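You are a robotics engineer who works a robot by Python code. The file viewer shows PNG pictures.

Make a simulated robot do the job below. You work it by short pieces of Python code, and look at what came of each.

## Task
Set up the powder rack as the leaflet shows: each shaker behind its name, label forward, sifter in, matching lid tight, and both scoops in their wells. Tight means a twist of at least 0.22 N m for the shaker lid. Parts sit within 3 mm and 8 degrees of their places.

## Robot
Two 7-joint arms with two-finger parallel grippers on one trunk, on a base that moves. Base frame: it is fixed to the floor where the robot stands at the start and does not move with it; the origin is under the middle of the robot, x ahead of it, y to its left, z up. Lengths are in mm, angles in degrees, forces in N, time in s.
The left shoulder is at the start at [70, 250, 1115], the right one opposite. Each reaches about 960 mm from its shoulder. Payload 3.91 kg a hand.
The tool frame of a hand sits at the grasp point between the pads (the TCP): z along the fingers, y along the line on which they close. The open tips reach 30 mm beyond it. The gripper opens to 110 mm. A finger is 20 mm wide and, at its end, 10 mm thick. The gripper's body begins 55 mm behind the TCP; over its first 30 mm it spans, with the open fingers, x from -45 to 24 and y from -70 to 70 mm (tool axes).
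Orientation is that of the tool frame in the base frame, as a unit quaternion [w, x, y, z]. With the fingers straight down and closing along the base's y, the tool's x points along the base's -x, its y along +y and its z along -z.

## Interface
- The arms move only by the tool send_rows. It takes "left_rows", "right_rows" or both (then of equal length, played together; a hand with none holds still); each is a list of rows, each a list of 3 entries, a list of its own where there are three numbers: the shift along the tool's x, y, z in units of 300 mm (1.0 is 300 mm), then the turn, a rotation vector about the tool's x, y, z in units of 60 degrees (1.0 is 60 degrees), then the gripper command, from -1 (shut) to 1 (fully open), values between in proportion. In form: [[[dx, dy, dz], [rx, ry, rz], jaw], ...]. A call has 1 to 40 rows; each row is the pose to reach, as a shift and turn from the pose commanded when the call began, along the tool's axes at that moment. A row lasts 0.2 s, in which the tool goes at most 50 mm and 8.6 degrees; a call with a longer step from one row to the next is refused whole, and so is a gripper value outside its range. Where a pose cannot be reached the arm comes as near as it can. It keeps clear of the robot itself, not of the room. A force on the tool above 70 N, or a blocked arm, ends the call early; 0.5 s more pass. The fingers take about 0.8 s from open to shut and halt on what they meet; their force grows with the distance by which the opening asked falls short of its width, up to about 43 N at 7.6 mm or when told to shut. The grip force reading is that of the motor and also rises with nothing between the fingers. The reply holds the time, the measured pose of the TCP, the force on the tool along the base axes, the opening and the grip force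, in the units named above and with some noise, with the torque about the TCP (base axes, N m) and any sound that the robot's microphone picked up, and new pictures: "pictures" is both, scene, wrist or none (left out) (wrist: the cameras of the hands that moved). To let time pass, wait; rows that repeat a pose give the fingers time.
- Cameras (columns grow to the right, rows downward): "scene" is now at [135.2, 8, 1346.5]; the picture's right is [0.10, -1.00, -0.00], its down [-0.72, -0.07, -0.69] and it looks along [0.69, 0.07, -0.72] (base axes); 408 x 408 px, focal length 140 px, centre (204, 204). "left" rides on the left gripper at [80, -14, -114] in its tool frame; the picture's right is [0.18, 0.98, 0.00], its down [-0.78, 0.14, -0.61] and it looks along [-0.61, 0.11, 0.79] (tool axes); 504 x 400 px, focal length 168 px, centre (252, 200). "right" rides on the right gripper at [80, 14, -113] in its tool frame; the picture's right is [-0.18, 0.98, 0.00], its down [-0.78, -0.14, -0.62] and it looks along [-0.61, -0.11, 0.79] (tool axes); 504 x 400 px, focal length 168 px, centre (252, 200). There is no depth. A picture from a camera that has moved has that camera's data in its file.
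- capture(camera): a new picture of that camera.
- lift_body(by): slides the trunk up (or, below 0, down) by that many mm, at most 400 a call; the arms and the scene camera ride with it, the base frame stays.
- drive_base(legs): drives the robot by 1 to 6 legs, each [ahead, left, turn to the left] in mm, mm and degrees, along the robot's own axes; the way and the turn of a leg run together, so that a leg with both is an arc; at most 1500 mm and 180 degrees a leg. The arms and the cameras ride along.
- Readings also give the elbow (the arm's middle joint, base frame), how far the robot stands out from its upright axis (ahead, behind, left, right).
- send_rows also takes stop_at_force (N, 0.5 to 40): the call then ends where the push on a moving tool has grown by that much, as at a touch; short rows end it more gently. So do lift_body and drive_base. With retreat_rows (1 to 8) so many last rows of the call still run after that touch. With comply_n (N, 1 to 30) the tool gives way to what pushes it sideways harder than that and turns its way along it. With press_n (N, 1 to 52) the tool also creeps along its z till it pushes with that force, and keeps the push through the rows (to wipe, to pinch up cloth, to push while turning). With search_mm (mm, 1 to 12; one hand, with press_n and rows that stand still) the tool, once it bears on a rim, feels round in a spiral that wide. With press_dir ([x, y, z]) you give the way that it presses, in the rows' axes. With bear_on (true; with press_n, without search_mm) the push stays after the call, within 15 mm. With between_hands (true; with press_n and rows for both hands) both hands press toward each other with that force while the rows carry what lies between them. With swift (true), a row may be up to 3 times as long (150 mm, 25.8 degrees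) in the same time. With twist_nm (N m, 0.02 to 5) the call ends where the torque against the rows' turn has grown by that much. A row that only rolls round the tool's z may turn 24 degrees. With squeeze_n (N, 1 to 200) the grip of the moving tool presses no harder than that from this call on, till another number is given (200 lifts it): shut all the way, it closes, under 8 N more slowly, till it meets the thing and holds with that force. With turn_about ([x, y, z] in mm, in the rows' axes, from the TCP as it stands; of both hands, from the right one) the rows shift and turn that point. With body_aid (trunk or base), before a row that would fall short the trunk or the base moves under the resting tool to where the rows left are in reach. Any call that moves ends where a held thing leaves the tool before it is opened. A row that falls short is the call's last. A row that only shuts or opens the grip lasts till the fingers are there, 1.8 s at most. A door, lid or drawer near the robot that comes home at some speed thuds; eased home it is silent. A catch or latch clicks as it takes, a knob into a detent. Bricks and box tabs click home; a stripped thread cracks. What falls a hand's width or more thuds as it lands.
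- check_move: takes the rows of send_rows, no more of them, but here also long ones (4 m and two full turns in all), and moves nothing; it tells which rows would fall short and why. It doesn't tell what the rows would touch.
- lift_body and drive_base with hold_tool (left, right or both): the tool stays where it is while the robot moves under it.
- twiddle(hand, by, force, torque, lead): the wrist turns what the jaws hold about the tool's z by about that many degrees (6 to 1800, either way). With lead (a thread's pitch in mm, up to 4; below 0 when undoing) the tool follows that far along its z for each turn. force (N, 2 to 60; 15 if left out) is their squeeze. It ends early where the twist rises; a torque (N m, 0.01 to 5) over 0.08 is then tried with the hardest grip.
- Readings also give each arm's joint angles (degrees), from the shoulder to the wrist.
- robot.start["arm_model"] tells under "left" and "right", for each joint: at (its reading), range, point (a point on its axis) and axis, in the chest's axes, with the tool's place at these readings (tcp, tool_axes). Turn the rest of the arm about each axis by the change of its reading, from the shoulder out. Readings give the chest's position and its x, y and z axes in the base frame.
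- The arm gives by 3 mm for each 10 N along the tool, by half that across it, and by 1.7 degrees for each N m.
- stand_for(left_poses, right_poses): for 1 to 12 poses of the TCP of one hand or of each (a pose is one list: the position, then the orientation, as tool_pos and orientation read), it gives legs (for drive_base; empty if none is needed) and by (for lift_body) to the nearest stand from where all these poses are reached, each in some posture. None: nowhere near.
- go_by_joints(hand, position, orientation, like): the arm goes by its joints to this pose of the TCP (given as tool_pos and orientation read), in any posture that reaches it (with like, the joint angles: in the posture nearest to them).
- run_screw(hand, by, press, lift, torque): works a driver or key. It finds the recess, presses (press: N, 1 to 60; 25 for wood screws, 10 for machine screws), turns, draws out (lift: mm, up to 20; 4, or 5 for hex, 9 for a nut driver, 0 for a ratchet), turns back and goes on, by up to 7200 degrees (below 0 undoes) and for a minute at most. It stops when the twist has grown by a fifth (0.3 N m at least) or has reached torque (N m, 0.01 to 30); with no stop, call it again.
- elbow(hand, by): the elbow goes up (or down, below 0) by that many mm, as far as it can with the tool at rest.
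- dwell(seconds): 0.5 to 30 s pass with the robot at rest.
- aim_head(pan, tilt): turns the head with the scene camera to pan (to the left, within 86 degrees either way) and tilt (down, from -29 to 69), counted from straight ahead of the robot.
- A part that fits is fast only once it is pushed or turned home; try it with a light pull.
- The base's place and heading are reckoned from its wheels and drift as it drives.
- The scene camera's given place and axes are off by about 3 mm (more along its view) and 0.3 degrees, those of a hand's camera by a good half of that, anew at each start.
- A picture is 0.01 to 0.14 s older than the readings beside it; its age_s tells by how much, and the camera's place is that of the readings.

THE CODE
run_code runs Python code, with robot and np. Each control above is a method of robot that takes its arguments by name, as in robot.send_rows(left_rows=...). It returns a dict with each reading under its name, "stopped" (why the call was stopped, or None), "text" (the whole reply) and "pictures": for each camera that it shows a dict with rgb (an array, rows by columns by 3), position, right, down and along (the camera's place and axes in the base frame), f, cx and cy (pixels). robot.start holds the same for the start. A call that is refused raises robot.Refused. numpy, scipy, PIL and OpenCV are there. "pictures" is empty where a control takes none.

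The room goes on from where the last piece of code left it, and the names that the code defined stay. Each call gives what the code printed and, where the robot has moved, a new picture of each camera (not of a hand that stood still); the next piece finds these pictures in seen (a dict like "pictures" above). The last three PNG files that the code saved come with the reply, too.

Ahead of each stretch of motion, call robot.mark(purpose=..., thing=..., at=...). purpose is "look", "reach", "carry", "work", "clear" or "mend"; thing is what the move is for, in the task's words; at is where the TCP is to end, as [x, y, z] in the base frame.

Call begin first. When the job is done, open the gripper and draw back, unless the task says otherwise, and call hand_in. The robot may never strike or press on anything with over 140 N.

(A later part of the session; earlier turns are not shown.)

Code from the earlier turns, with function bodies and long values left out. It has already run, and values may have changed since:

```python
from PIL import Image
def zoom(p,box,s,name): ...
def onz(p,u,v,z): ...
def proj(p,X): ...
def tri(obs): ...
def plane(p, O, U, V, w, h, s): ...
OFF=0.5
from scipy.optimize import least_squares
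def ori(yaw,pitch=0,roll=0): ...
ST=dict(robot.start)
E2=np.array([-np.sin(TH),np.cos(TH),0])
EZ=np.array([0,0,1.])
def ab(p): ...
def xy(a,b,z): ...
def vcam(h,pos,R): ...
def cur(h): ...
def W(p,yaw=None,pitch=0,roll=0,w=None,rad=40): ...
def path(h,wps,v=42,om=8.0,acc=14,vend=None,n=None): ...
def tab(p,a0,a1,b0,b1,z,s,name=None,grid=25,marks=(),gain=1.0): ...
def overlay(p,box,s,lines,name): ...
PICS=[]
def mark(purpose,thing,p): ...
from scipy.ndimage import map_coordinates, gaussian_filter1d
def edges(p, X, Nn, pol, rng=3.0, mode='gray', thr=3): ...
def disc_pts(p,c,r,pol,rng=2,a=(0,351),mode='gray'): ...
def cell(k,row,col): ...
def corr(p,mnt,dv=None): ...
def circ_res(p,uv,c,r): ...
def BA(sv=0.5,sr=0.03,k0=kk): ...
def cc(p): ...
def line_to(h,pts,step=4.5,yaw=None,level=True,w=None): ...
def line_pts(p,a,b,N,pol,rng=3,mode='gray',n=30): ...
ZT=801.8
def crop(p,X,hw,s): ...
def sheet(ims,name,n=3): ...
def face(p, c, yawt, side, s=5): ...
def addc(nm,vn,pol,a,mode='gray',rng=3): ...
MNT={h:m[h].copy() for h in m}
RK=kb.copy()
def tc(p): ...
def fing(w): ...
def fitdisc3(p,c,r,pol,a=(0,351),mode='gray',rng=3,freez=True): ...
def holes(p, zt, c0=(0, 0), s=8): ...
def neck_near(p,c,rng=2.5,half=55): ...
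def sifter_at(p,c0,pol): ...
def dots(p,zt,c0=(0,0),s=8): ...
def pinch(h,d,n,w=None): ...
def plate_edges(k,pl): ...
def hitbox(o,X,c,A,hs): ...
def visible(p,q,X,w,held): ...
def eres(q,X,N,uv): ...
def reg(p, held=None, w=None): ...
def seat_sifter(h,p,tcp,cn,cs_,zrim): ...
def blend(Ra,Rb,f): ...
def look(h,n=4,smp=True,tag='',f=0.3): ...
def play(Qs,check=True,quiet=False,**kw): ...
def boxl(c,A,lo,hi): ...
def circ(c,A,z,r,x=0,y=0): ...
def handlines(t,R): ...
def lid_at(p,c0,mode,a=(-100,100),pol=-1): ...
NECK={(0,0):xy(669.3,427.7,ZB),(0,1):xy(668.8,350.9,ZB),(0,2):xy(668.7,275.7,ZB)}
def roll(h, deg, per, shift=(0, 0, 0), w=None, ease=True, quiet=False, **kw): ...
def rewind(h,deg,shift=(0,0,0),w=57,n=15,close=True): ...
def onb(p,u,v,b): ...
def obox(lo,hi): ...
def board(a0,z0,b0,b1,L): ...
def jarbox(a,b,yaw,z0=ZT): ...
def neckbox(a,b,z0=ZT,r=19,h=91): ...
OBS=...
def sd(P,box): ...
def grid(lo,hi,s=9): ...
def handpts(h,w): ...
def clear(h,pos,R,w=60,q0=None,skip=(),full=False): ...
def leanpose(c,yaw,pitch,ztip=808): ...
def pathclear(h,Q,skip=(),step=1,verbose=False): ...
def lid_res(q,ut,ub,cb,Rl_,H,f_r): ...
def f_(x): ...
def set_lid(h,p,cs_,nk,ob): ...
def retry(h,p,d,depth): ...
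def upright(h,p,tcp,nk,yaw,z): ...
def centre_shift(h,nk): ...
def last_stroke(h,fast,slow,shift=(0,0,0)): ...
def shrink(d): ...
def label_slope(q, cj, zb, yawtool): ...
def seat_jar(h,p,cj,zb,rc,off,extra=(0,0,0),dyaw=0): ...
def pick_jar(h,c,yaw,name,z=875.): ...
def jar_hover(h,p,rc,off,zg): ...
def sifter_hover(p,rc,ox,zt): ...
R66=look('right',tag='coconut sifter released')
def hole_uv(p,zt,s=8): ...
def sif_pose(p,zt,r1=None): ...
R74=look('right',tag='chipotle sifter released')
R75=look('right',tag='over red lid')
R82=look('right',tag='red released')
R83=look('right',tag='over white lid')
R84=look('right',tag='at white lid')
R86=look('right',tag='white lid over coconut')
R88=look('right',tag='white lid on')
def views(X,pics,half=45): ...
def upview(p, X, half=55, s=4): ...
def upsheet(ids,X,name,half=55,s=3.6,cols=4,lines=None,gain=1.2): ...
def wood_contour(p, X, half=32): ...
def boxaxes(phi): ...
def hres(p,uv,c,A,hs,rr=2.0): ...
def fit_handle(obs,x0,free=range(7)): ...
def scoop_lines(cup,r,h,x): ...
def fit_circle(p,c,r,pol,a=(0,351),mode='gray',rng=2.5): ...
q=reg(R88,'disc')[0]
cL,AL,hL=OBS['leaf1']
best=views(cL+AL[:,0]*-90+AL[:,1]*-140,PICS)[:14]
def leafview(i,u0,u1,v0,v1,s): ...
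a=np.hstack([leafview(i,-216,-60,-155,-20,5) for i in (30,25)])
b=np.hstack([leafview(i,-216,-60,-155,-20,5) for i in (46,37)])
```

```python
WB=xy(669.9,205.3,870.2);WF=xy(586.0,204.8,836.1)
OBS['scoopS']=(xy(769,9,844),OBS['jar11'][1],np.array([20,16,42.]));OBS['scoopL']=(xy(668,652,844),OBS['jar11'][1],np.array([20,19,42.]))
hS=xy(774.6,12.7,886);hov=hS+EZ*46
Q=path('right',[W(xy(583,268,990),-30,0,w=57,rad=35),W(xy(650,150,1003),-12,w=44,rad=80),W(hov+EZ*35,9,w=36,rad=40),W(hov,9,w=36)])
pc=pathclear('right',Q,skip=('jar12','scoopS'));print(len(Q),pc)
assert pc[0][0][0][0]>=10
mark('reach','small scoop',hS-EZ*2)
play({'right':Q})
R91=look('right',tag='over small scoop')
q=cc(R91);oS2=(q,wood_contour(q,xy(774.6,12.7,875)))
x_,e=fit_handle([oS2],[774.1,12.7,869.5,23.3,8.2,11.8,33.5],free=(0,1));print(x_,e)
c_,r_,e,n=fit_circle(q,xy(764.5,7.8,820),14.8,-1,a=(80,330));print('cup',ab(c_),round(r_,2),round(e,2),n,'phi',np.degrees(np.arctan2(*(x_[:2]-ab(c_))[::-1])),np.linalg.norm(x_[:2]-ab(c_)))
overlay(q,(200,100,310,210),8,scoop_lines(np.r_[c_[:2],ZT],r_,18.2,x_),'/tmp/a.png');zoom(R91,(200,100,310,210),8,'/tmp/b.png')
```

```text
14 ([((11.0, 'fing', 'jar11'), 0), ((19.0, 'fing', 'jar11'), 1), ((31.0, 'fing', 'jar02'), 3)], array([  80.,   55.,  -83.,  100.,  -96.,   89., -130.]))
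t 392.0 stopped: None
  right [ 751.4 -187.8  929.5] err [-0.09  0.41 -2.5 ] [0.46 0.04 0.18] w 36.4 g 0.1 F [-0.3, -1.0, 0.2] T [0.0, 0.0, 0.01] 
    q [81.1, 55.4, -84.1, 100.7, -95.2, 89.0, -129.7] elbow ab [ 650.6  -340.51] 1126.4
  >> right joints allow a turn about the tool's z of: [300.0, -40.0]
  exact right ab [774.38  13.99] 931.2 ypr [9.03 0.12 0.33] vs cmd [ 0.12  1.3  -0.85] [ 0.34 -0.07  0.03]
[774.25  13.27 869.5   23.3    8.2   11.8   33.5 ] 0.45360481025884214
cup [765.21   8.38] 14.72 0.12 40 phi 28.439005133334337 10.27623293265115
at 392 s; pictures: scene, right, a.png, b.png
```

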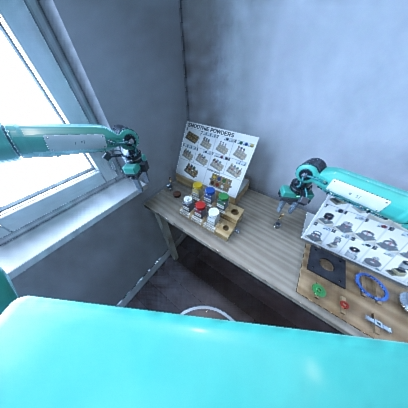

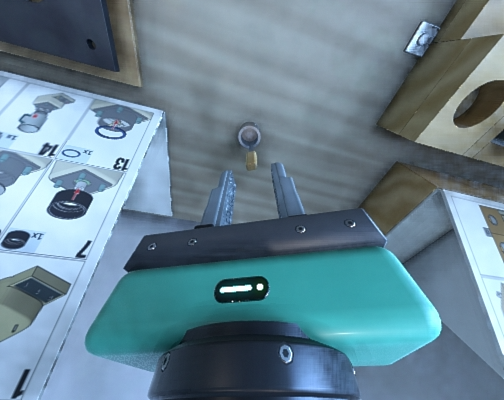

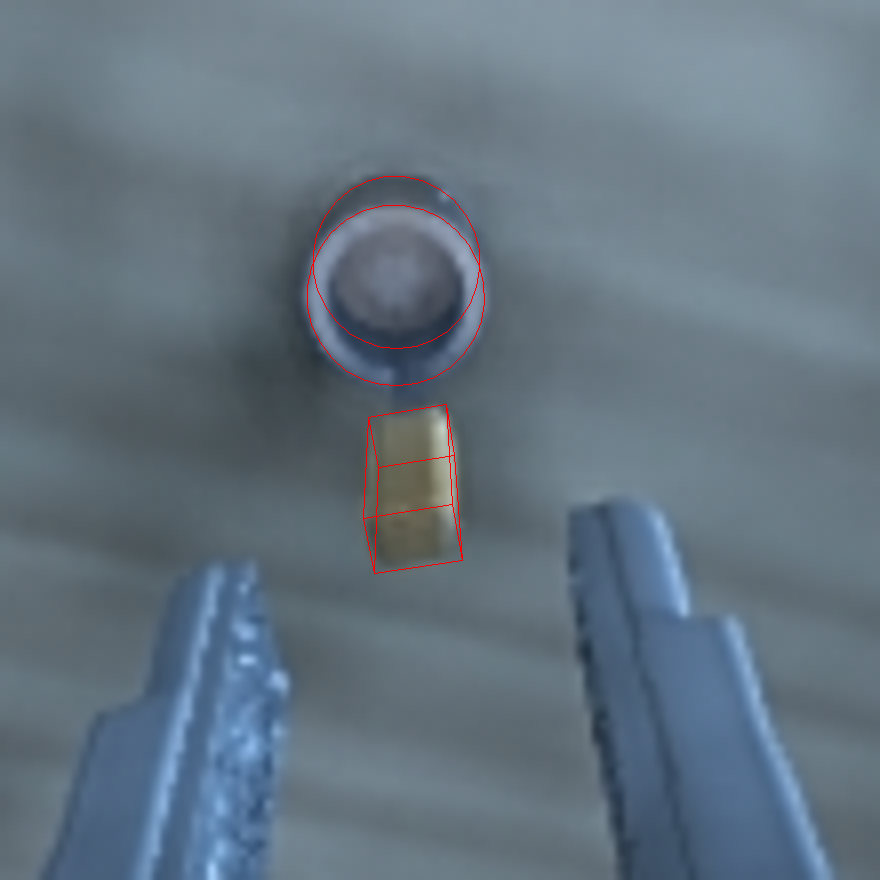

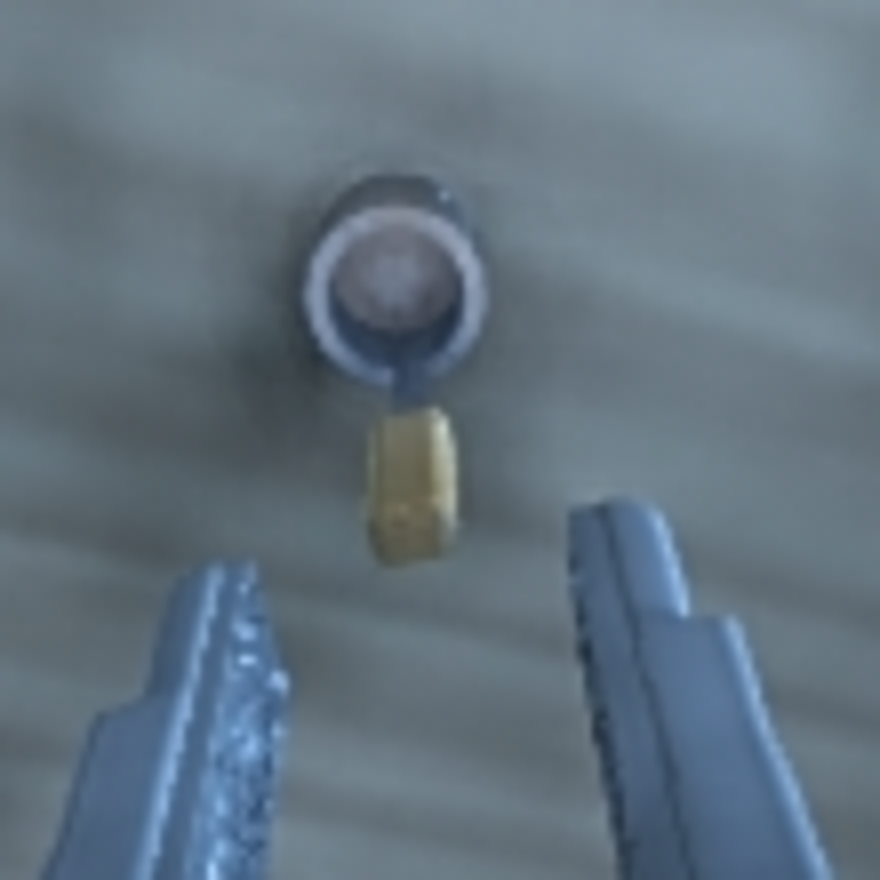

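```python
print(cur('left'),ST['left_joint angles'])
for P_ in (R74,R82):
    q=reg(P_)[0];c_,e=fitdisc3(q,xy(647.8,576.5,818),23.8,-1,a=(-20,170),mode=(1,-.3,-.7),freez=False);print(ab(c_),e)
cB=xy(647.8,576.5,818)
for yaw in (280,290,300,310,320,330):
    o=clear('left',np.r_[cB[:2],836],ori(yaw),62,full=True);print(yaw,o[2][:3],round(o[1],1),o[0].round(),ab(o[3]).round(),o[3][2].round())
for yaw in (280,290,300):
    o=clear('left',np.r_[NECK[1,0][:2],933],ori(yaw),57,full=True,skip=('jar10',));print(yaw,o[2][:3],round(o[1],1),o[0].round(),ab(o[3]).round(),o[3][2].round())
```

```text
[ 613.45  446.43 1011.32  285.09    0.07    0.04    0.13] [117.7, 49.3, -123.9, 95.6, -73.2, 76.3, 129.9]
  reg ab [ 1.05 -0.33] -0.02 [-0.02 -0.02 -0.04] 112 0.11
[646.89 574.95] 0.24066825997219132
  reg ab [1.2  0.54] 0.1 [ 0.02 -0.04 -0.06] 110 0.09
[647.35 575.31] 0.1960954640080837
280 [(12.0, 'body', 'scoopL'), (29.0, 'fing', 'scoopL'), (39.0, 'body', 'stand1')] 0.0 [  92.   22. -121.   55.  -70.   67.  114.] [305. 554.] 1166.0
290 [(5.0, 'body', 'scoopL'), (24.0, 'fing', 'scoopL'), (36.0, 'cam', 'sill')] 0.0 [  92.   22. -121.   55.  -70.   67.  124.] [305. 554.] 1166.0
300 [(5.0, 'body', 'scoopL'), (19.0, 'fing', 'scoopL'), (40.0, 'cam', 'sill')] 0.0 [  92.   22. -121.   55.  -70.   67.  134.] [305. 554.] 1166.0
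310 [(5.0, 'body', 'scoopL'), (16.0, 'fing', 'scoopL'), (38.0, 'motor', 'scoopL')] 0.0 [  92.   22. -121.   55.  -70.   67.  144.] [305. 554.] 1166.0
320 [(5.0, 'body', 'scoopL'), (13.0, 'fing', 'scoopL'), (31.0, 'motor', 'scoopL')] 0.0 [  92.   22. -121.   55.  -70.   67.  154.] [305. 554.] 1166.0
330 [(5.0, 'body', 'scoopL'), (12.0, 'fing', 'scoopL'), (25.0, 'motor', 'scoopL')] 0.0 [  92.   22. -121.   55.  -70.   67.  164.] [305. 554.] 1166.0
280 [(20.0, 'fing', 'jar00'), (28.0, 'fing', 'jar11'), (32.0, 'fing', 'rackb')] 0.0 [ 106.   27. -120.   90.  -75.   68.  143.] [268. 570.] 1255.0
290 [(21.0, 'fing', 'jar11'), (22.0, 'fing', 'jar00'), (32.0, 'fing', 'rackb')] 0.0 [ 106.   27. -120.   90.  -75.   68.  153.] [268. 570.] 1255.0
300 [(17.0, 'fing', 'jar11'), (25.0, 'fing', 'jar00'), (33.0, 'fing', 'rackb')] 0.0 [ 106.   27. -120.   90.  -75.   68.  163.] [268. 570.] 1255.0
at 392 s; pictures: none, as the robot has not moved
```

```python
cB=xy(647.3,575.5,818)
for yaw in (245,255,262,270,275):
    o=clear('left',np.r_[cB[:2],836],ori(yaw),62,full=True);print(yaw,o[2][:4],round(o[1],1),o[0].round(),ab(o[3]).round(),o[3][2].round())
hov=np.r_[cB[:2],861]
Q=path('left',[W(xy(630,572,965),270,w=62,rad=70),W(hov,262,w=62)])
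print(pathclear('left',Q,verbose=True))
```

```text
245 [(33.0, 'body', 'scoopL'), (39.0, 'cam', 'lwall'), (40.0, 'body', 'stand1'), (47.0, 'body', 'leaf1')] 0.0 [  92.   22. -121.   55.  -70.   67.   80.] [305. 554.] 1166.0
255 [(34.0, 'body', 'scoopL'), (43.0, 'body', 'stand1'), (44.0, 'cam', 'lwall'), (47.0, 'fing', 'scoopL')] 0.0 [  92.   22. -121.   55.  -70.   67.   90.] [305. 554.] 1166.0
262 [(29.0, 'body', 'scoopL'), (41.0, 'body', 'stand1'), (42.0, 'fing', 'scoopL'), (44.0, 'cam', 'lwall')] 0.0 [  92.   22. -121.   55.  -70.   67.   97.] [305. 554.] 1166.0
270 [(22.0, 'body', 'scoopL'), (37.0, 'fing', 'scoopL'), (40.0, 'body', 'stand1'), (46.0, 'cam', 'lwall')] 0.0 [  92.   22. -121.   55.  -70.   67.  105.] [305. 554.] 1166.0
275 [(17.0, 'body', 'scoopL'), (33.0, 'fing', 'scoopL'), (39.0, 'body', 'stand1'), (46.0, 'body', 'leaf1')] 0.0 [  92.   22. -121.   55.  -70.   67.  110.] [305. 554.] 1166.0
0 [(14.0, 'elbow', 'lwall'), (41.0, 'cam', 'lwall')] 0 128.0 [124. 627.] 1280.0
1 [(18.0, 'elbow', 'lwall'), (42.0, 'cam', 'lwall')] 0 126.0 [143. 623.] 1279.0
2 [(27.0, 'elbow', 'lwall'), (43.0, 'cam', 'lwall')] 0 122.0 [175. 614.] 1274.0
3 [(41.0, 'elbow', 'lwall'), (45.0, 'cam', 'lwall')] 0 117.0 [213. 600.] 1265.0
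4 [(47.0, 'cam', 'lwall'), (56.0, 'elbow', 'lwall')] 0 111.0 [248. 585.] 1250.0
5 [(43.0, 'fing', 'scoopL'), (47.0, 'cam', 'lwall')] 0 106.0 [275. 572.] 1228.0
6 [(41.0, 'fing', 'scoopL'), (46.0, 'cam', 'lwall')] 0 102.0 [289. 564.] 1209.0
7 [(42.0, 'fing', 'scoopL'), (45.0, 'cam', 'lwall')] 0 99.0 [296. 561.] 1195.0
8 [(42.0, 'fing', 'scoopL'), (44.0, 'cam', 'lwall')] 0 98.0 [300. 558.] 1186.0
9 [(41.0, 'body', 'scoopL'), (42.0, 'fing', 'scoopL')] 0 97.0 [302. 557.] 1183.0
([((14.0, 'elbow', 'lwall'), 0), ((18.0, 'elbow', 'lwall'), 1), ((27.0, 'elbow', 'lwall'), 2)], array([  95.,   22., -122.,   57.,  -69.,   68.,   97.]))
at 392 s; pictures: none, as the robot has not moved
```

```python
mark('reach','brown lid',np.r_[cB[:2],836])
play({'left':Q})
L10=look('left',tag='over brown lid');BRN=(1,-.3,-.7)
c,o1,o2=lid_at(L10,cB,BRN,a=(262-360-85,262-360+85));print(ab(c),c[2])
overlay(cc(L10),(170,110,330,250),6,[circ(c,np.eye(3),0,23.8)],'/tmp/a.png')
```

```text
t 394.4 stopped: None
  left [774.4 387.7 858.9] err [ 0.21 -0.66 -2.1 ] [ 0.16 -0.01  0.3 ] w 61.6 g 0.1 F [0.3, 0.1, -0.9] T [0.02, -0.01, -0.02] 
    q [93.7, 23.4, -118.8, 58.3, -72.0, 68.7, 98.5] elbow ab [294.62 561.48] 1181.3
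  >> left joints allow a turn about the tool's z of: [270.0, -80.0]
  exact left ab [648.1  576.43] 859.8 ypr [262.25  -0.13   0.06] vs cmd [ 1.02  0.69 -1.17] [ 0.12 -0.07  0.25]
in tool [ 0.55 -2.89 41.83] 0.57 free z [-4.26 -3.47 50.01] 0.31
[645.19 576.71] 818.0
at 394 s; pictures: scene, left, a.png
```

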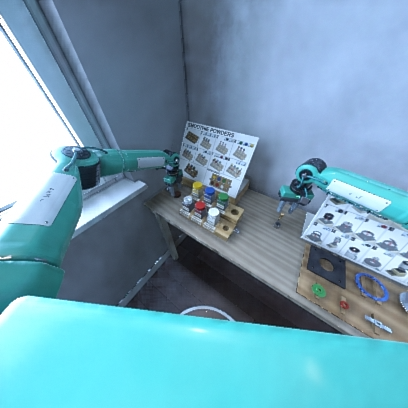

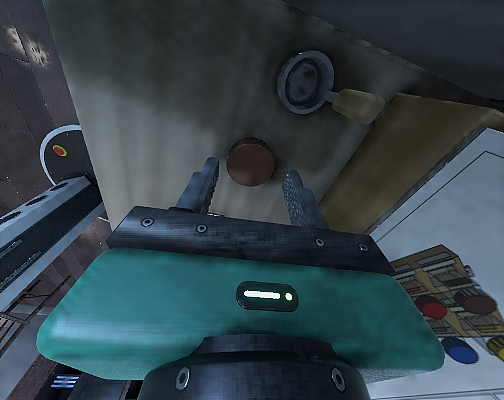

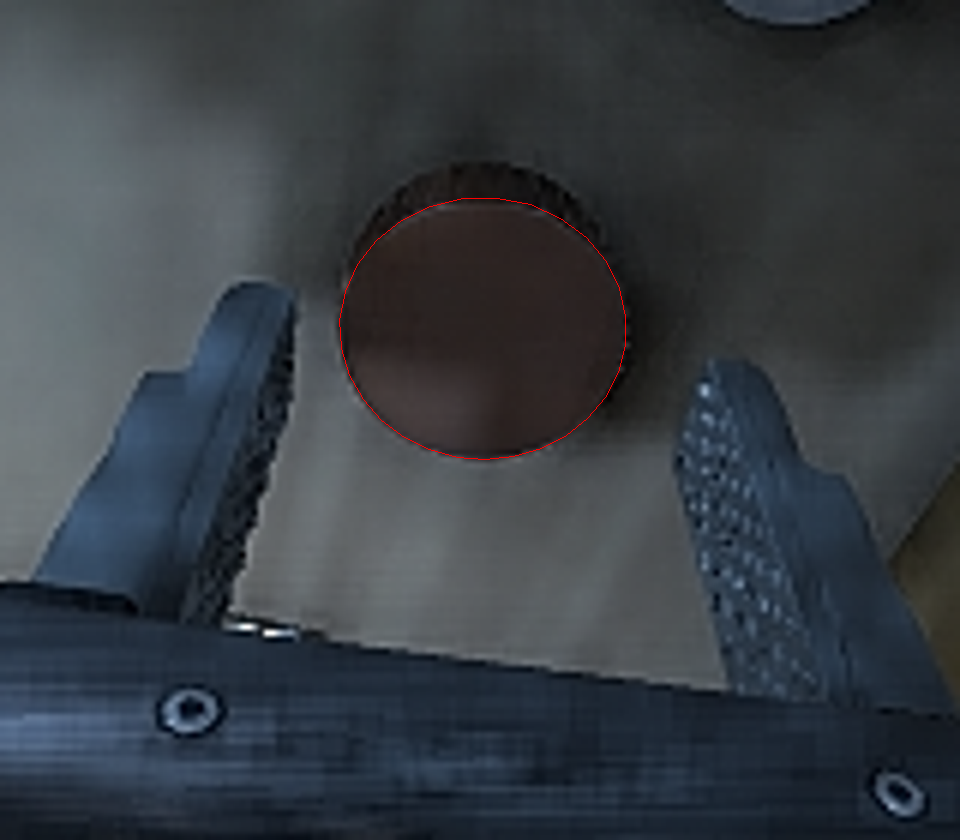

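```python
c,o1,o2=lid_at(L10,c,'gray',a=(-170,-40),pol=1);print(ab(c),c[2])
t_=tc(L10);w_=L10['w']/2
L=[circ(o1,np.eye(3),0,23.8),circ(o1,np.eye(3),16.3,24)]
for s_ in(-1,1): L.append([[10,s_*w_,0],[10,s_*w_,30],[-10,s_*w_,30],[-10,s_*w_,0]])
tt=dict(t_);tt['rgb']=np.clip(t_['rgb']*1.6,0,255).astype(np.uint8)
overlay(tt,(170,110,330,250),6,L,'/tmp/a.png')
t_=tc(R75);w_=R75['w']/2
overlay(t_,(170,110,330,250),6,[[[10,s_*w_,0],[10,s_*w_,30],[-10,s_*w_,30],[-10,s_*w_,0]] for s_ in(-1,1)],'/tmp/b.png');print(MNT)
```

```text
in tool [-0.53 -2.66 41.83] 0.46 free z [-4.99 -3.66 50.93] 0.26
[645.56 575.67] 818.0
{'right': array([-0.34, -0.72, -2.26, -0.08, -0.02, -0.04]), 'left': array([-1.59, -0.17,  3.47, -0.17, -0.07,  0.12])}
at 394 s; pictures: a.png, b.png
```

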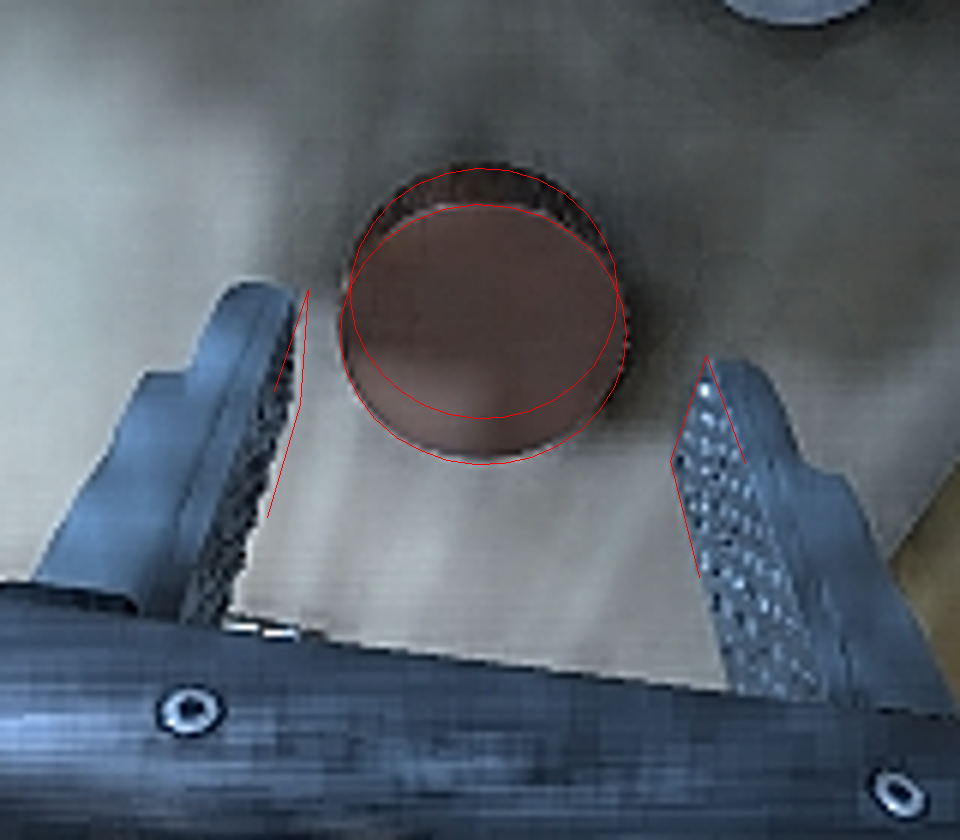

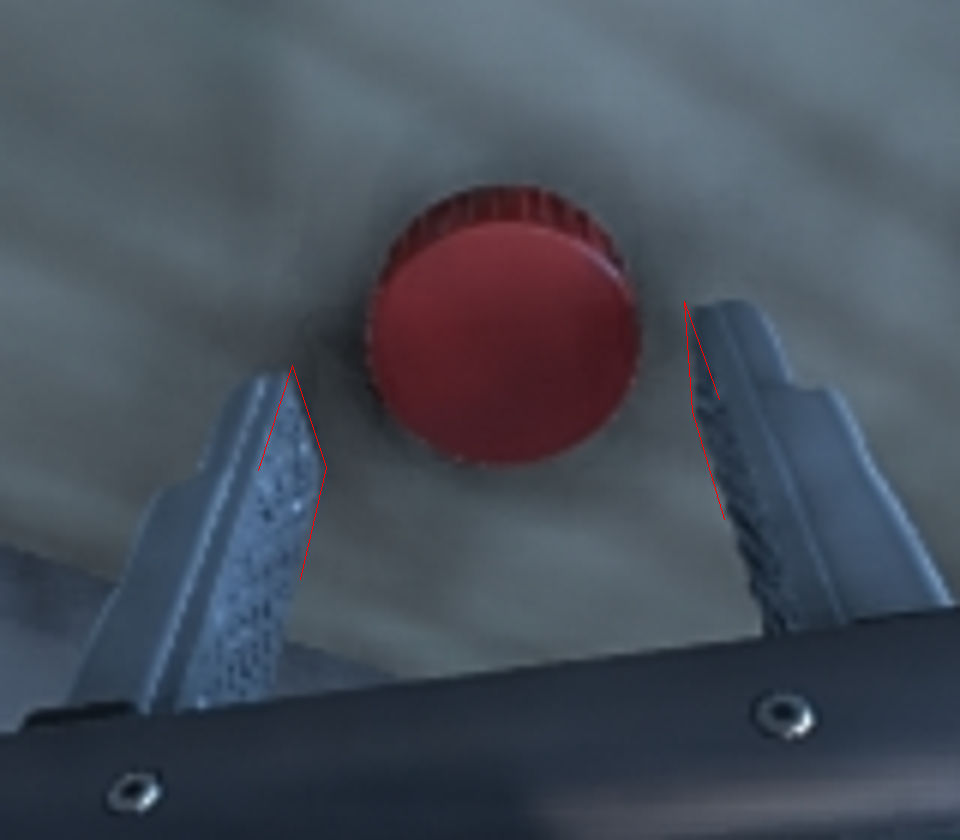

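```python
LP=[p for p in PICS if p['hand']=='left'];print([(p['tag'],p['w']) for p in LP])
RP=[p for p in PICS if p['hand']=='right']
mR=np.median([p['rgb'] for p in RP[-60:]],axis=0).astype(np.uint8);mL=np.median([p['rgb'] for p in LP],axis=0).astype(np.uint8)
zoom(mR,(110,150,400,400),4,'/tmp/a.png');zoom(mL,(110,150,400,400),4,'/tmp/b.png')
```

```text
[('left parked', 110.0), ('coco pre', 62.3), ('coconut shaker held', 45.7), ('coco low', 45.7), ('jar seated', 45.7), ('left wait', 61.6), ('over brown lid', 61.6)]
at 394 s; pictures: a.png, b.png
```

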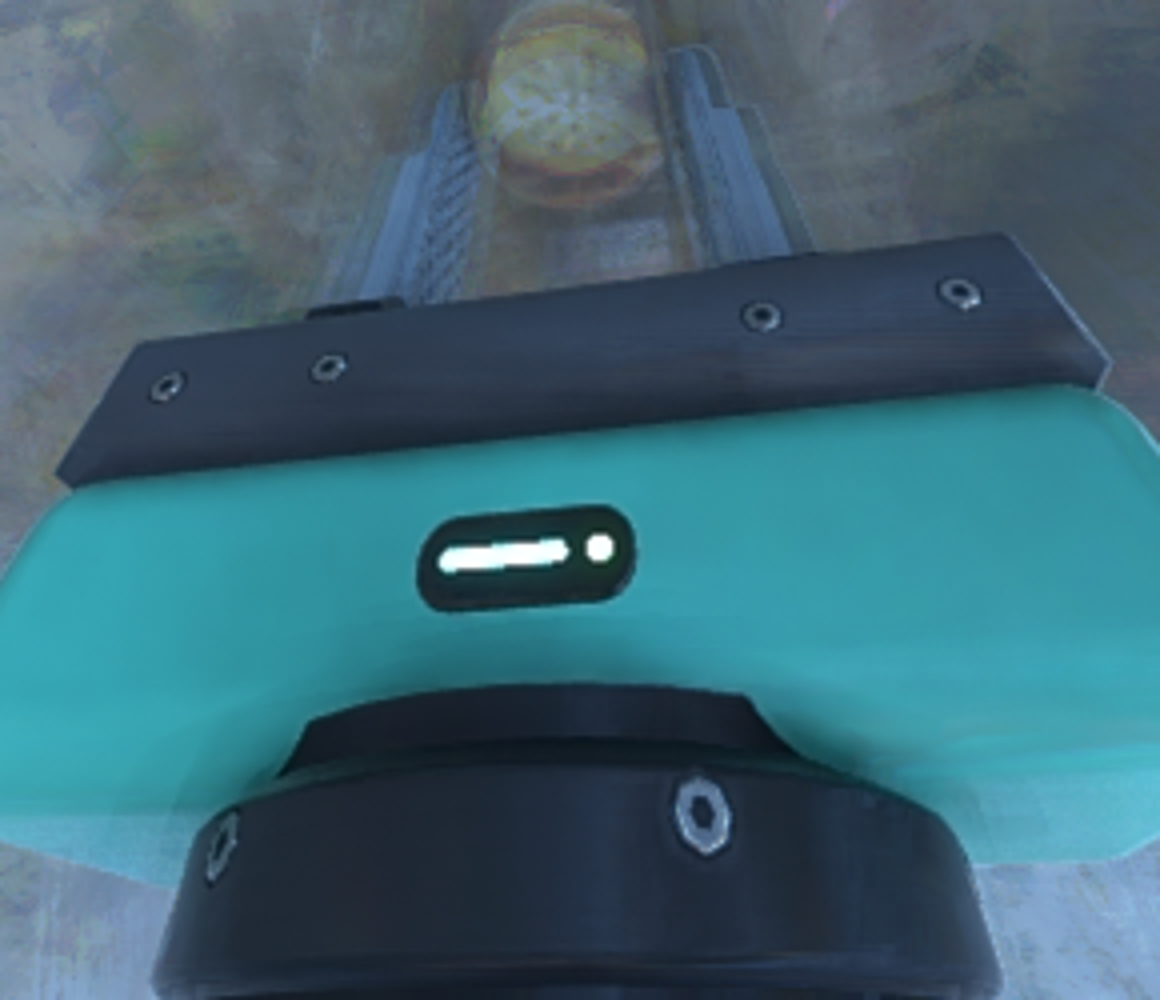

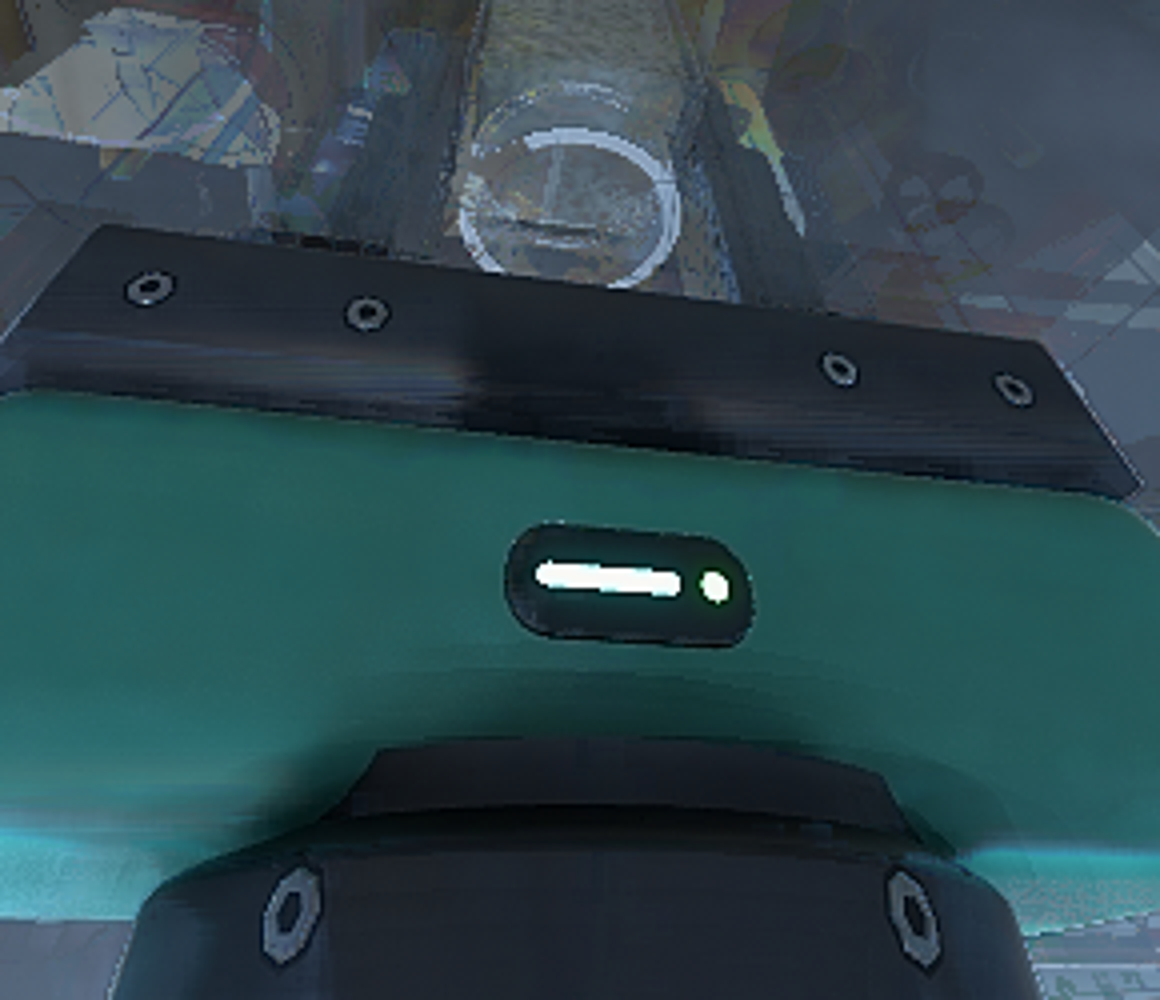

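```python
def symc(img,u,v,r):
    G=img.astype(float).mean(2);yy,xx=np.mgrid[-r:r+.01:.25,-r:r+.01:.25];m=np.hypot(xx,yy)<=r
    f=lambda c:(map_coordinates(G,[c[1]+yy[m],c[0]+xx[m]],order=1)-map_coordinates(G,[c[1]-yy[m],c[0]-xx[m]],order=1))
    return least_squares(f,[u,v],diff_step=1e-3).x+OFF
zz=lambda x,y:(110+x/4-.5,150+y/4-.5)
fR=[(167,386,5),(328,367,5),(762,315,5),(960,292,5),(600,547,5),(503,555,6),(222,847,6),(703,815,9)]
fL=[(149,288,6),(367,313,6),(840,369,5),(1013,389,5),(715,586,5),(608,579,6),(291,916,10),(913,918,9)]
uR=np.array([symc(mR,*zz(x,y),r) for x,y,r in fR]);uL=np.array([symc(mL,*zz(x,y),r) for x,y,r in fL])
uR[5]=np.array(zz(503,555))+OFF;uL[5]=np.array(zz(608,579))+OFF
uR=np.vstack([uR,np.array([zz(140,341),zz(1006,232)])+OFF]);uL=np.vstack([uL,np.array([zz(103,223),zz(1043,341)])+OFF])
vR,vL=vcam('right',np.zeros(3),np.eye(3)),vcam('left',np.zeros(3),np.eye(3))
X0=np.array([tri([(corr(vR,MNT['right']),*a),(corr(vL,MNT['left']),*b)])[0] for a,b in zip(uR,uL)]);print(X0)
sg=np.array([.12,.12,.12,.12,.15,.4,.4,.4,.5,.5])[:,None]
def fb(x):
    X=x[12:].reshape(-1,3);S=[1,-1,1]
    return np.r_[((proj(corr(vR,x[:6]),X)-uR)/sg).ravel(),((proj(corr(vL,x[6:12]),X)-uL)/sg).ravel(),(X[0]*S-X[3])*50,(X[1]*S-X[2])*50,(X[8]*S-X[9])*50,(X[0]-X[1])[[0,2]]*50,
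      (x[:6]-MNT['right'])/([.3]*3+[.05]*3),(x[6:12]-MNT['left'])/([1.5]*3+[.15]*3)]
o=least_squares(fb,np.r_[MNT['right'],MNT['left'],X0.ravel()],loss='soft_l1');print(o.x[:6],o.x[6:12],o.fun[:40].round(1));print(o.x[12:].reshape(-1,3));ML_new=o.x[6:12]
```

```text
[[  20.51  -48.58  -62.58]
 [  20.78  -26.62  -62.81]
 [  21.95   25.62  -63.84]
 [  22.37   46.49  -64.2 ]
 [  22.92    6.44  -88.18]
 [  22.54   -2.19  -88.  ]
 [  23.    -20.56 -106.28]
 [  28.25   12.68 -106.51]
 [  19.35  -58.35  -52.83]
 [  22.43   55.07  -55.94]]
[-0.34 -0.75 -2.28 -0.09 -0.02 -0.06] [-1.16  0.87  4.   -0.16 -0.06  0.14] [ 1.1  0.2 -0.8  0.  -0.3  0.2  0.4 -0.3 -0.  -0.3  0.   0.4 -0.1  0.4
  0.  -0.4 -1.   0.5 -0.1 -0.1 -0.1 -0.2  0.1  0.5  0.  -0.3  0.1 -0.
 -0.   0.3  0.1 -0.4  0.1 -0.3 -0.1  0.3  0.1 -0.3 -0.7  0.1]
[[  22.16  -46.52  -64.56]
 [  22.16  -25.54  -64.56]
 [  22.16   25.54  -64.56]
 [  22.16   46.51  -64.56]
 [  23.39    6.52  -88.72]
 [  23.3    -1.94  -88.67]
 [  24.44  -19.68 -106.61]
 [  28.3    12.7  -106.68]
 [  21.9   -55.26  -56.04]
 [  21.9    55.26  -56.04]]
at 394 s; pictures: none, as the robot has not moved
```

```python
ML_old=MNT['left'].copy();MNT['left']=ML_new.copy()
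c,o1,o2=lid_at(L10,c,'gray',a=(-170,-40),pol=1);print(ab(c),c[2])
c3,e=fitdisc3(cc(L10),c,23.6,1,a=((-170,-60),),mode='gray',freez=False);c4,e4=fitdisc3(cc(L10),c,23.6,-1,a=(30,130),mode='gray',freez=False);print(ab(c3),ab(c4),e,e4)
t_=tc(L10);w_=L10['w']/2
L=[circ(o1,np.eye(3),0,23.8),circ(o1,np.eye(3),16.3,24)]
for s_ in(-1,1): L.append([[10,s_*w_,0],[10,s_*w_,30],[-10,s_*w_,30],[-10,s_*w_,0]])
tt=dict(t_);tt['rgb']=np.clip(t_['rgb']*1.6,0,255).astype(np.uint8)
overlay(tt,(170,110,330,250),6,L,'/tmp/a.png')
for p in LP[3:5]: reg(p,'jar')
```

```text
in tool [-1.68 -1.98 41.82] 0.46 free z [-6.01 -2.98 50.75] 0.25
[646.38 574.61] 818.0
[646.1  574.37] [646.01 576.22] 0.33893843142363783 0.5469386862871239
  reg ab [ 1.16 -1.76] -0.02 [ 0.01  0.01 -0.01] 43 0.19
  reg ab [-0.09 -0.88] -0.9 [-0.02  0.05 -0.1 ] 31 0.13
at 394 s; pictures: a.png
```

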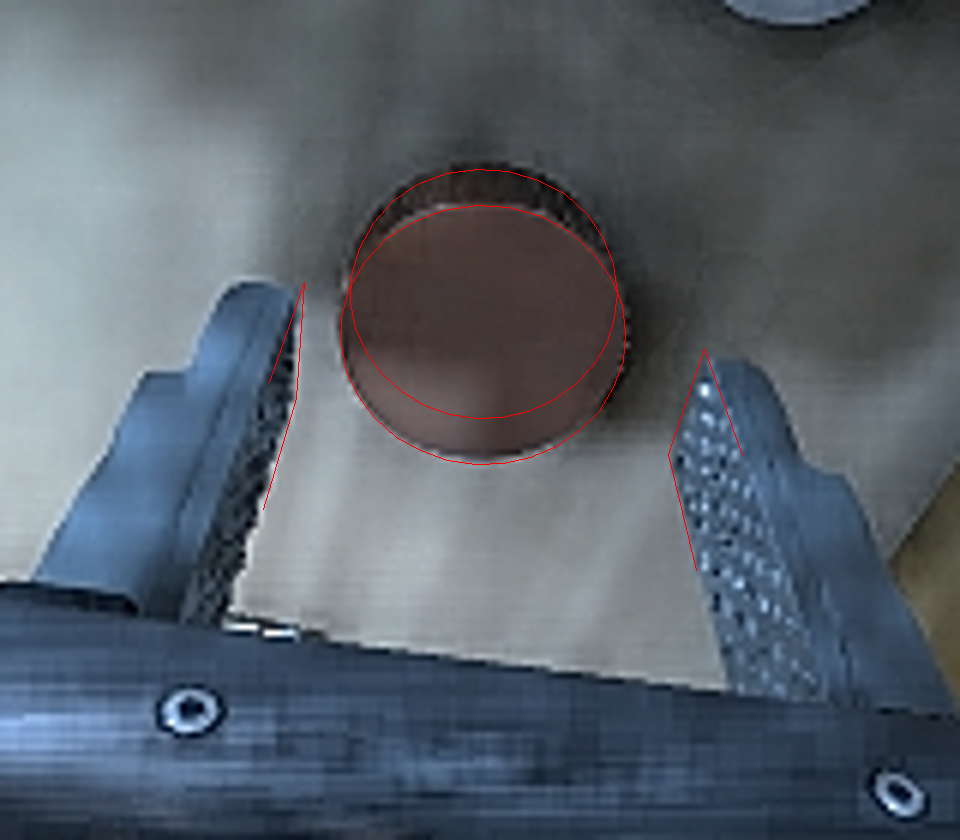

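```python
g=xy(646.5,575.5,836.3)
play({'left':path('left',[W(g,262,w=56)],v=14,acc=6)})
L11=look('left',tag='at brown lid')
def brown_in_tool(p,zt,x0=(0,0)):
    t_=tc(p);out=[]
    for ang,zz_,rr,pol,md in ((180,zt,23.8,1,'gray'),(0,zt+16.3,23.6,1,'gray'),(0,zt,23.6,-1,'gray'),(180,zt,23.8,-1,BRN)):
        th=np.radians(np.linspace(ang-45,ang+45,31));X=np.c_[x0[0]+rr*np.cos(th),x0[1]+rr*np.sin(th),np.full(31,zz_)];N=np.c_[np.cos(th),np.sin(th),np.zeros(31)]
        uv,k=edges(t_,X,N,pol,2.5,md,thr=1);Y=np.array([onz(t_,u,v,zz_) for u,v in uv])
        o=least_squares(lambda x:np.linalg.norm(Y[:,:2]-x,axis=1)-rr,x0,loss='soft_l1',f_scale=.2);out.append(np.r_[o.x,np.median(np.abs(o.fun)),len(Y)])
    return np.array(out)
print(brown_in_tool(L11,L11['tcp'][2]-818))
tt=tc(L11);tt['rgb']=np.clip(tt['rgb']*1.8,0,255).astype(np.uint8);z_=L11['tcp'][2]-818
overlay(tt,(200,130,310,220),8,[circ(np.array([0,0,z_]),np.eye(3),0,23.8),circ(np.array([0,0,z_]),np.eye(3),16.3,24)],'/tmp/a.png')
```

```text
t 395.9 stopped: None
  left [773.4 388.  835.8] err [-0.02 -0.56 -0.5 ] [-0.15  0.17  0.13] w 56.7 g 0.0 F [-0.1, -0.2, 1.2] T [-0.02, 0.02, 0.02] 
    q [91.6, 23.0, -118.9, 57.2, -72.4, 67.2, 98.1] elbow ab [296.55 558.9 ] 1167.3
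  >> left joints allow a turn about the tool's z of: [270.0, -80.0]
  exact left ab [647.32 575.71] 836.6 ypr [262.2    0.16  -0.07] vs cmd [ 0.85 -0.01  0.33] [-0.15  0.09  0.2 ]
[[ 0.32 -0.68  0.07 31.  ]
 [ 1.03 -0.51  0.1  31.  ]
 [ 0.52 -0.8   0.15 31.  ]
 [ 0.47 -0.83  0.07 31.  ]]
at 396 s; pictures: scene, left, a.png
```

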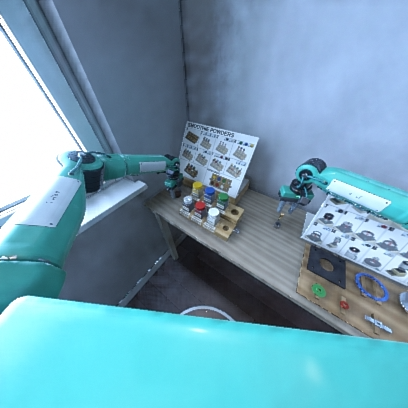

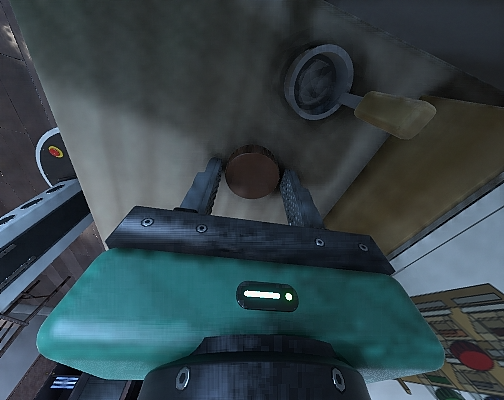

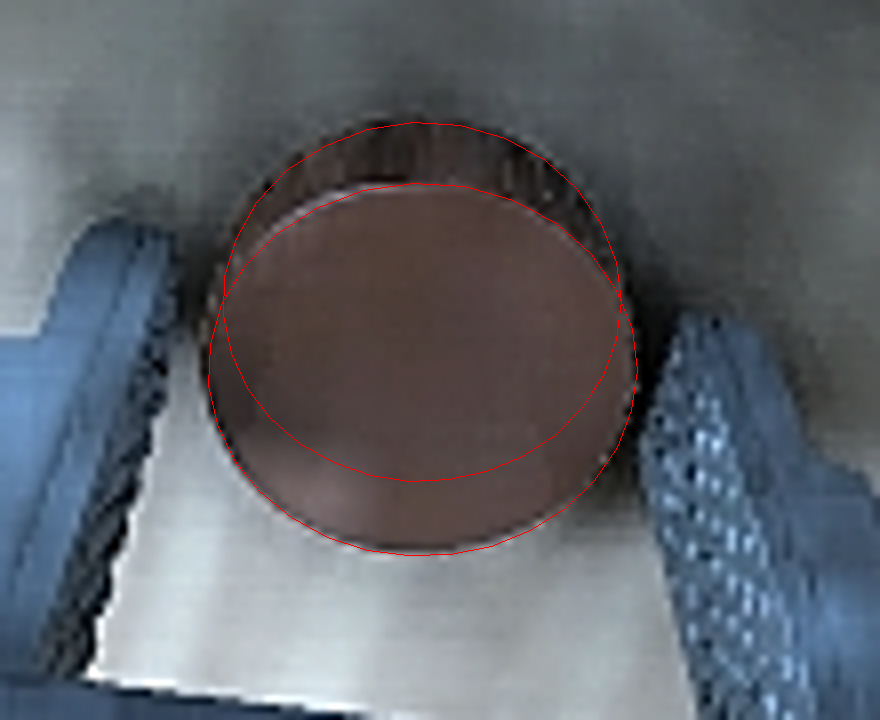

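```python
pinch('left',np.zeros(3),15)
L12=look('left',tag='brown lid pinched');z_=(L12['tcp'][2]+L11['tcp'][2]+ST['left_tool_pos'][2] if 'left_tool_pos' in ST else L12['tcp'][2]*2+L11['tcp'][2])/3-818
B=brown_in_tool(L12,z_);print(z_,B)
ob=np.r_[np.median(B[:,:2],axis=0),z_+16.3];print(ob)
nk=NECK[1,0].copy();Y3=296;hov=nk+EZ*10-ori(Y3)@ob;p0=cur('left')[:3]
Q=path('left',[W(p0+EZ*95-E2*15,264,rad=60),W(np.r_[xy(595,490,0)[:2],1000],285,rad=50),W(np.r_[hov[:2],990],Y3,rad=35),W(hov,Y3)],vend=0.5)
print(pathclear('left',Q,skip=('jar10',),verbose=True))
```

```text
t 397.5 stopped: None
  left [773.6 387.5 836. ] err [-0.67 -1.05 -0.63] [ 0.04 -0.03  0.07] w 46.8 g 13.2 F [0.2, -0.4, -0.2] T [0.01, 0.04, 0.0] 
    q [91.7, 22.9, -118.9, 57.4, -72.6, 67.2, 98.4] elbow ab [296.55 558.9 ] 1167.3
  >> left joints allow a turn about the tool's z of: [270.0, -80.0]
  exact left ab [647.65 574.67] 835.9 ypr [262.19  -0.06   0.02] vs cmd [ 0.05 -1.09 -0.68] [ 0.1  -0.05  0.13]
18.191040967764934 [[ 1.15 -0.09  0.13 31.  ]
 [ 1.59 -0.2   0.14 30.  ]
 [ 1.35 -0.03  0.09 31.  ]
 [ 1.26 -0.27  0.19 31.  ]]
[ 1.31 -0.15 34.49]
0 [(32.0, 'body', 'scoopL'), (44.0, 'body', 'stand1')] 0 98.0 [302. 559.] 1167.0
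1 [(45.0, 'body', 'scoopL'), (48.0, 'fing', 'scoopL')] 0 99.0 [299. 561.] 1178.0
2 [(53.0, 'fing', 'scoopL'), (55.0, 'cam', 'lwall')] 0 102.0 [294. 564.] 1197.0
3 [(67.0, 'fing', 'scoopL'), (69.0, 'motor', 'jar00')] 0 108.0 [283. 569.] 1221.0
4 [(65.0, 'elbow', 'lwall'), (73.0, 'fing', 'jar00')] 0 118.0 [269. 576.] 1242.0
5 [(55.0, 'fing', 'jar00'), (60.0, 'elbow', 'lwall')] 0 131.0 [255. 581.] 1259.0
6 [(42.0, 'fing', 'jar00'), (60.0, 'elbow', 'lwall')] 0 142.0 [249. 581.] 1270.0
7 [(29.0, 'fing', 'jar00'), (63.0, 'elbow', 'lwall')] 0 152.0 [253. 578.] 1271.0
8 [(25.0, 'fing', 'jar00'), (45.0, 'fing', 'jar11')] 0 157.0 [259. 575.] 1266.0
9 [(26.0, 'fing', 'jar00'), (30.0, 'fing', 'jar11')] 0 159.0 [263. 575.] 1259.0
10 [(23.0, 'fing', 'jar11'), (26.0, 'fing', 'jar00')] 0 159.0 [265. 575.] 1255.0
11 [(22.0, 'fing', 'jar11'), (26.0, 'fing', 'jar00')] 0 159.0 [265. 575.] 1253.0
([((22.0, 'fing', 'jar11'), 11), ((23.0, 'fing', 'jar11'), 10), ((25.0, 'fing', 'jar00'), 8)], array([ 106.,   28., -117.,   91.,  -76.,   71.,  159.]))
at 398 s; pictures: scene, left
```

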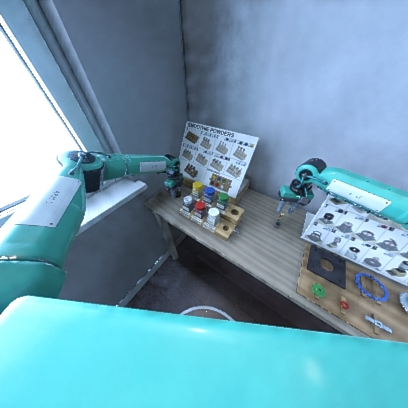

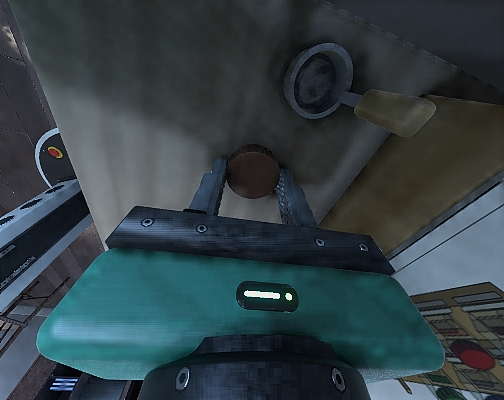

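```python
mark('carry','brown lid onto the CACAO shaker',hov-EZ*15)
play({'left':Q})
L13=look('left',tag='brown lid over cacao');q,tcp,R_=reg(L13,'disc')
cs_=tcp+R_@ob;print('lid',ab(cs_),cs_[2],'neck',ab(nk))
overlay(q,(190,110,320,230),7,[circ(nk,np.eye(3),2,20.15),circ(nk,np.eye(3),-13,20.15),circ(cs_,np.eye(3),0,24),circ(cs_,np.eye(3),16.3,23.8)],'/tmp/a.png')
zoom(L13,(190,110,320,230),7,'/tmp/b.png')
```

```text
t 400.8 stopped: None
  left [672.5 261.5 948.4] err [-2.83  1.26 -0.09] [ 0.04 -0.16 -0.17] w 46.8 g 13.4 F [0.2, -0.1, -0.6] T [0.0, 0.02, 0.02] 
    q [109.9, 26.4, -122.3, 92.1, -72.0, 67.0, 158.4] elbow ab [266.62 566.3 ] 1277.6
  >> left joints allow a turn about the tool's z of: [330.0, -20.0]
  exact left ab [583.61 427.19] 948.1 ypr [295.81  -0.03   0.2 ] vs cmd [-1.05  1.35 -0.35] [ 0.12 -0.17 -0.19]
  reg ab [-0.62 -0.28] 0.15 [-0.01  0.02  0.01] 79 0.05
lid [582.07 427.87] 913.7898778905306 neck [584.   427.05]
at 401 s; pictures: scene, left, a.png, b.png
```

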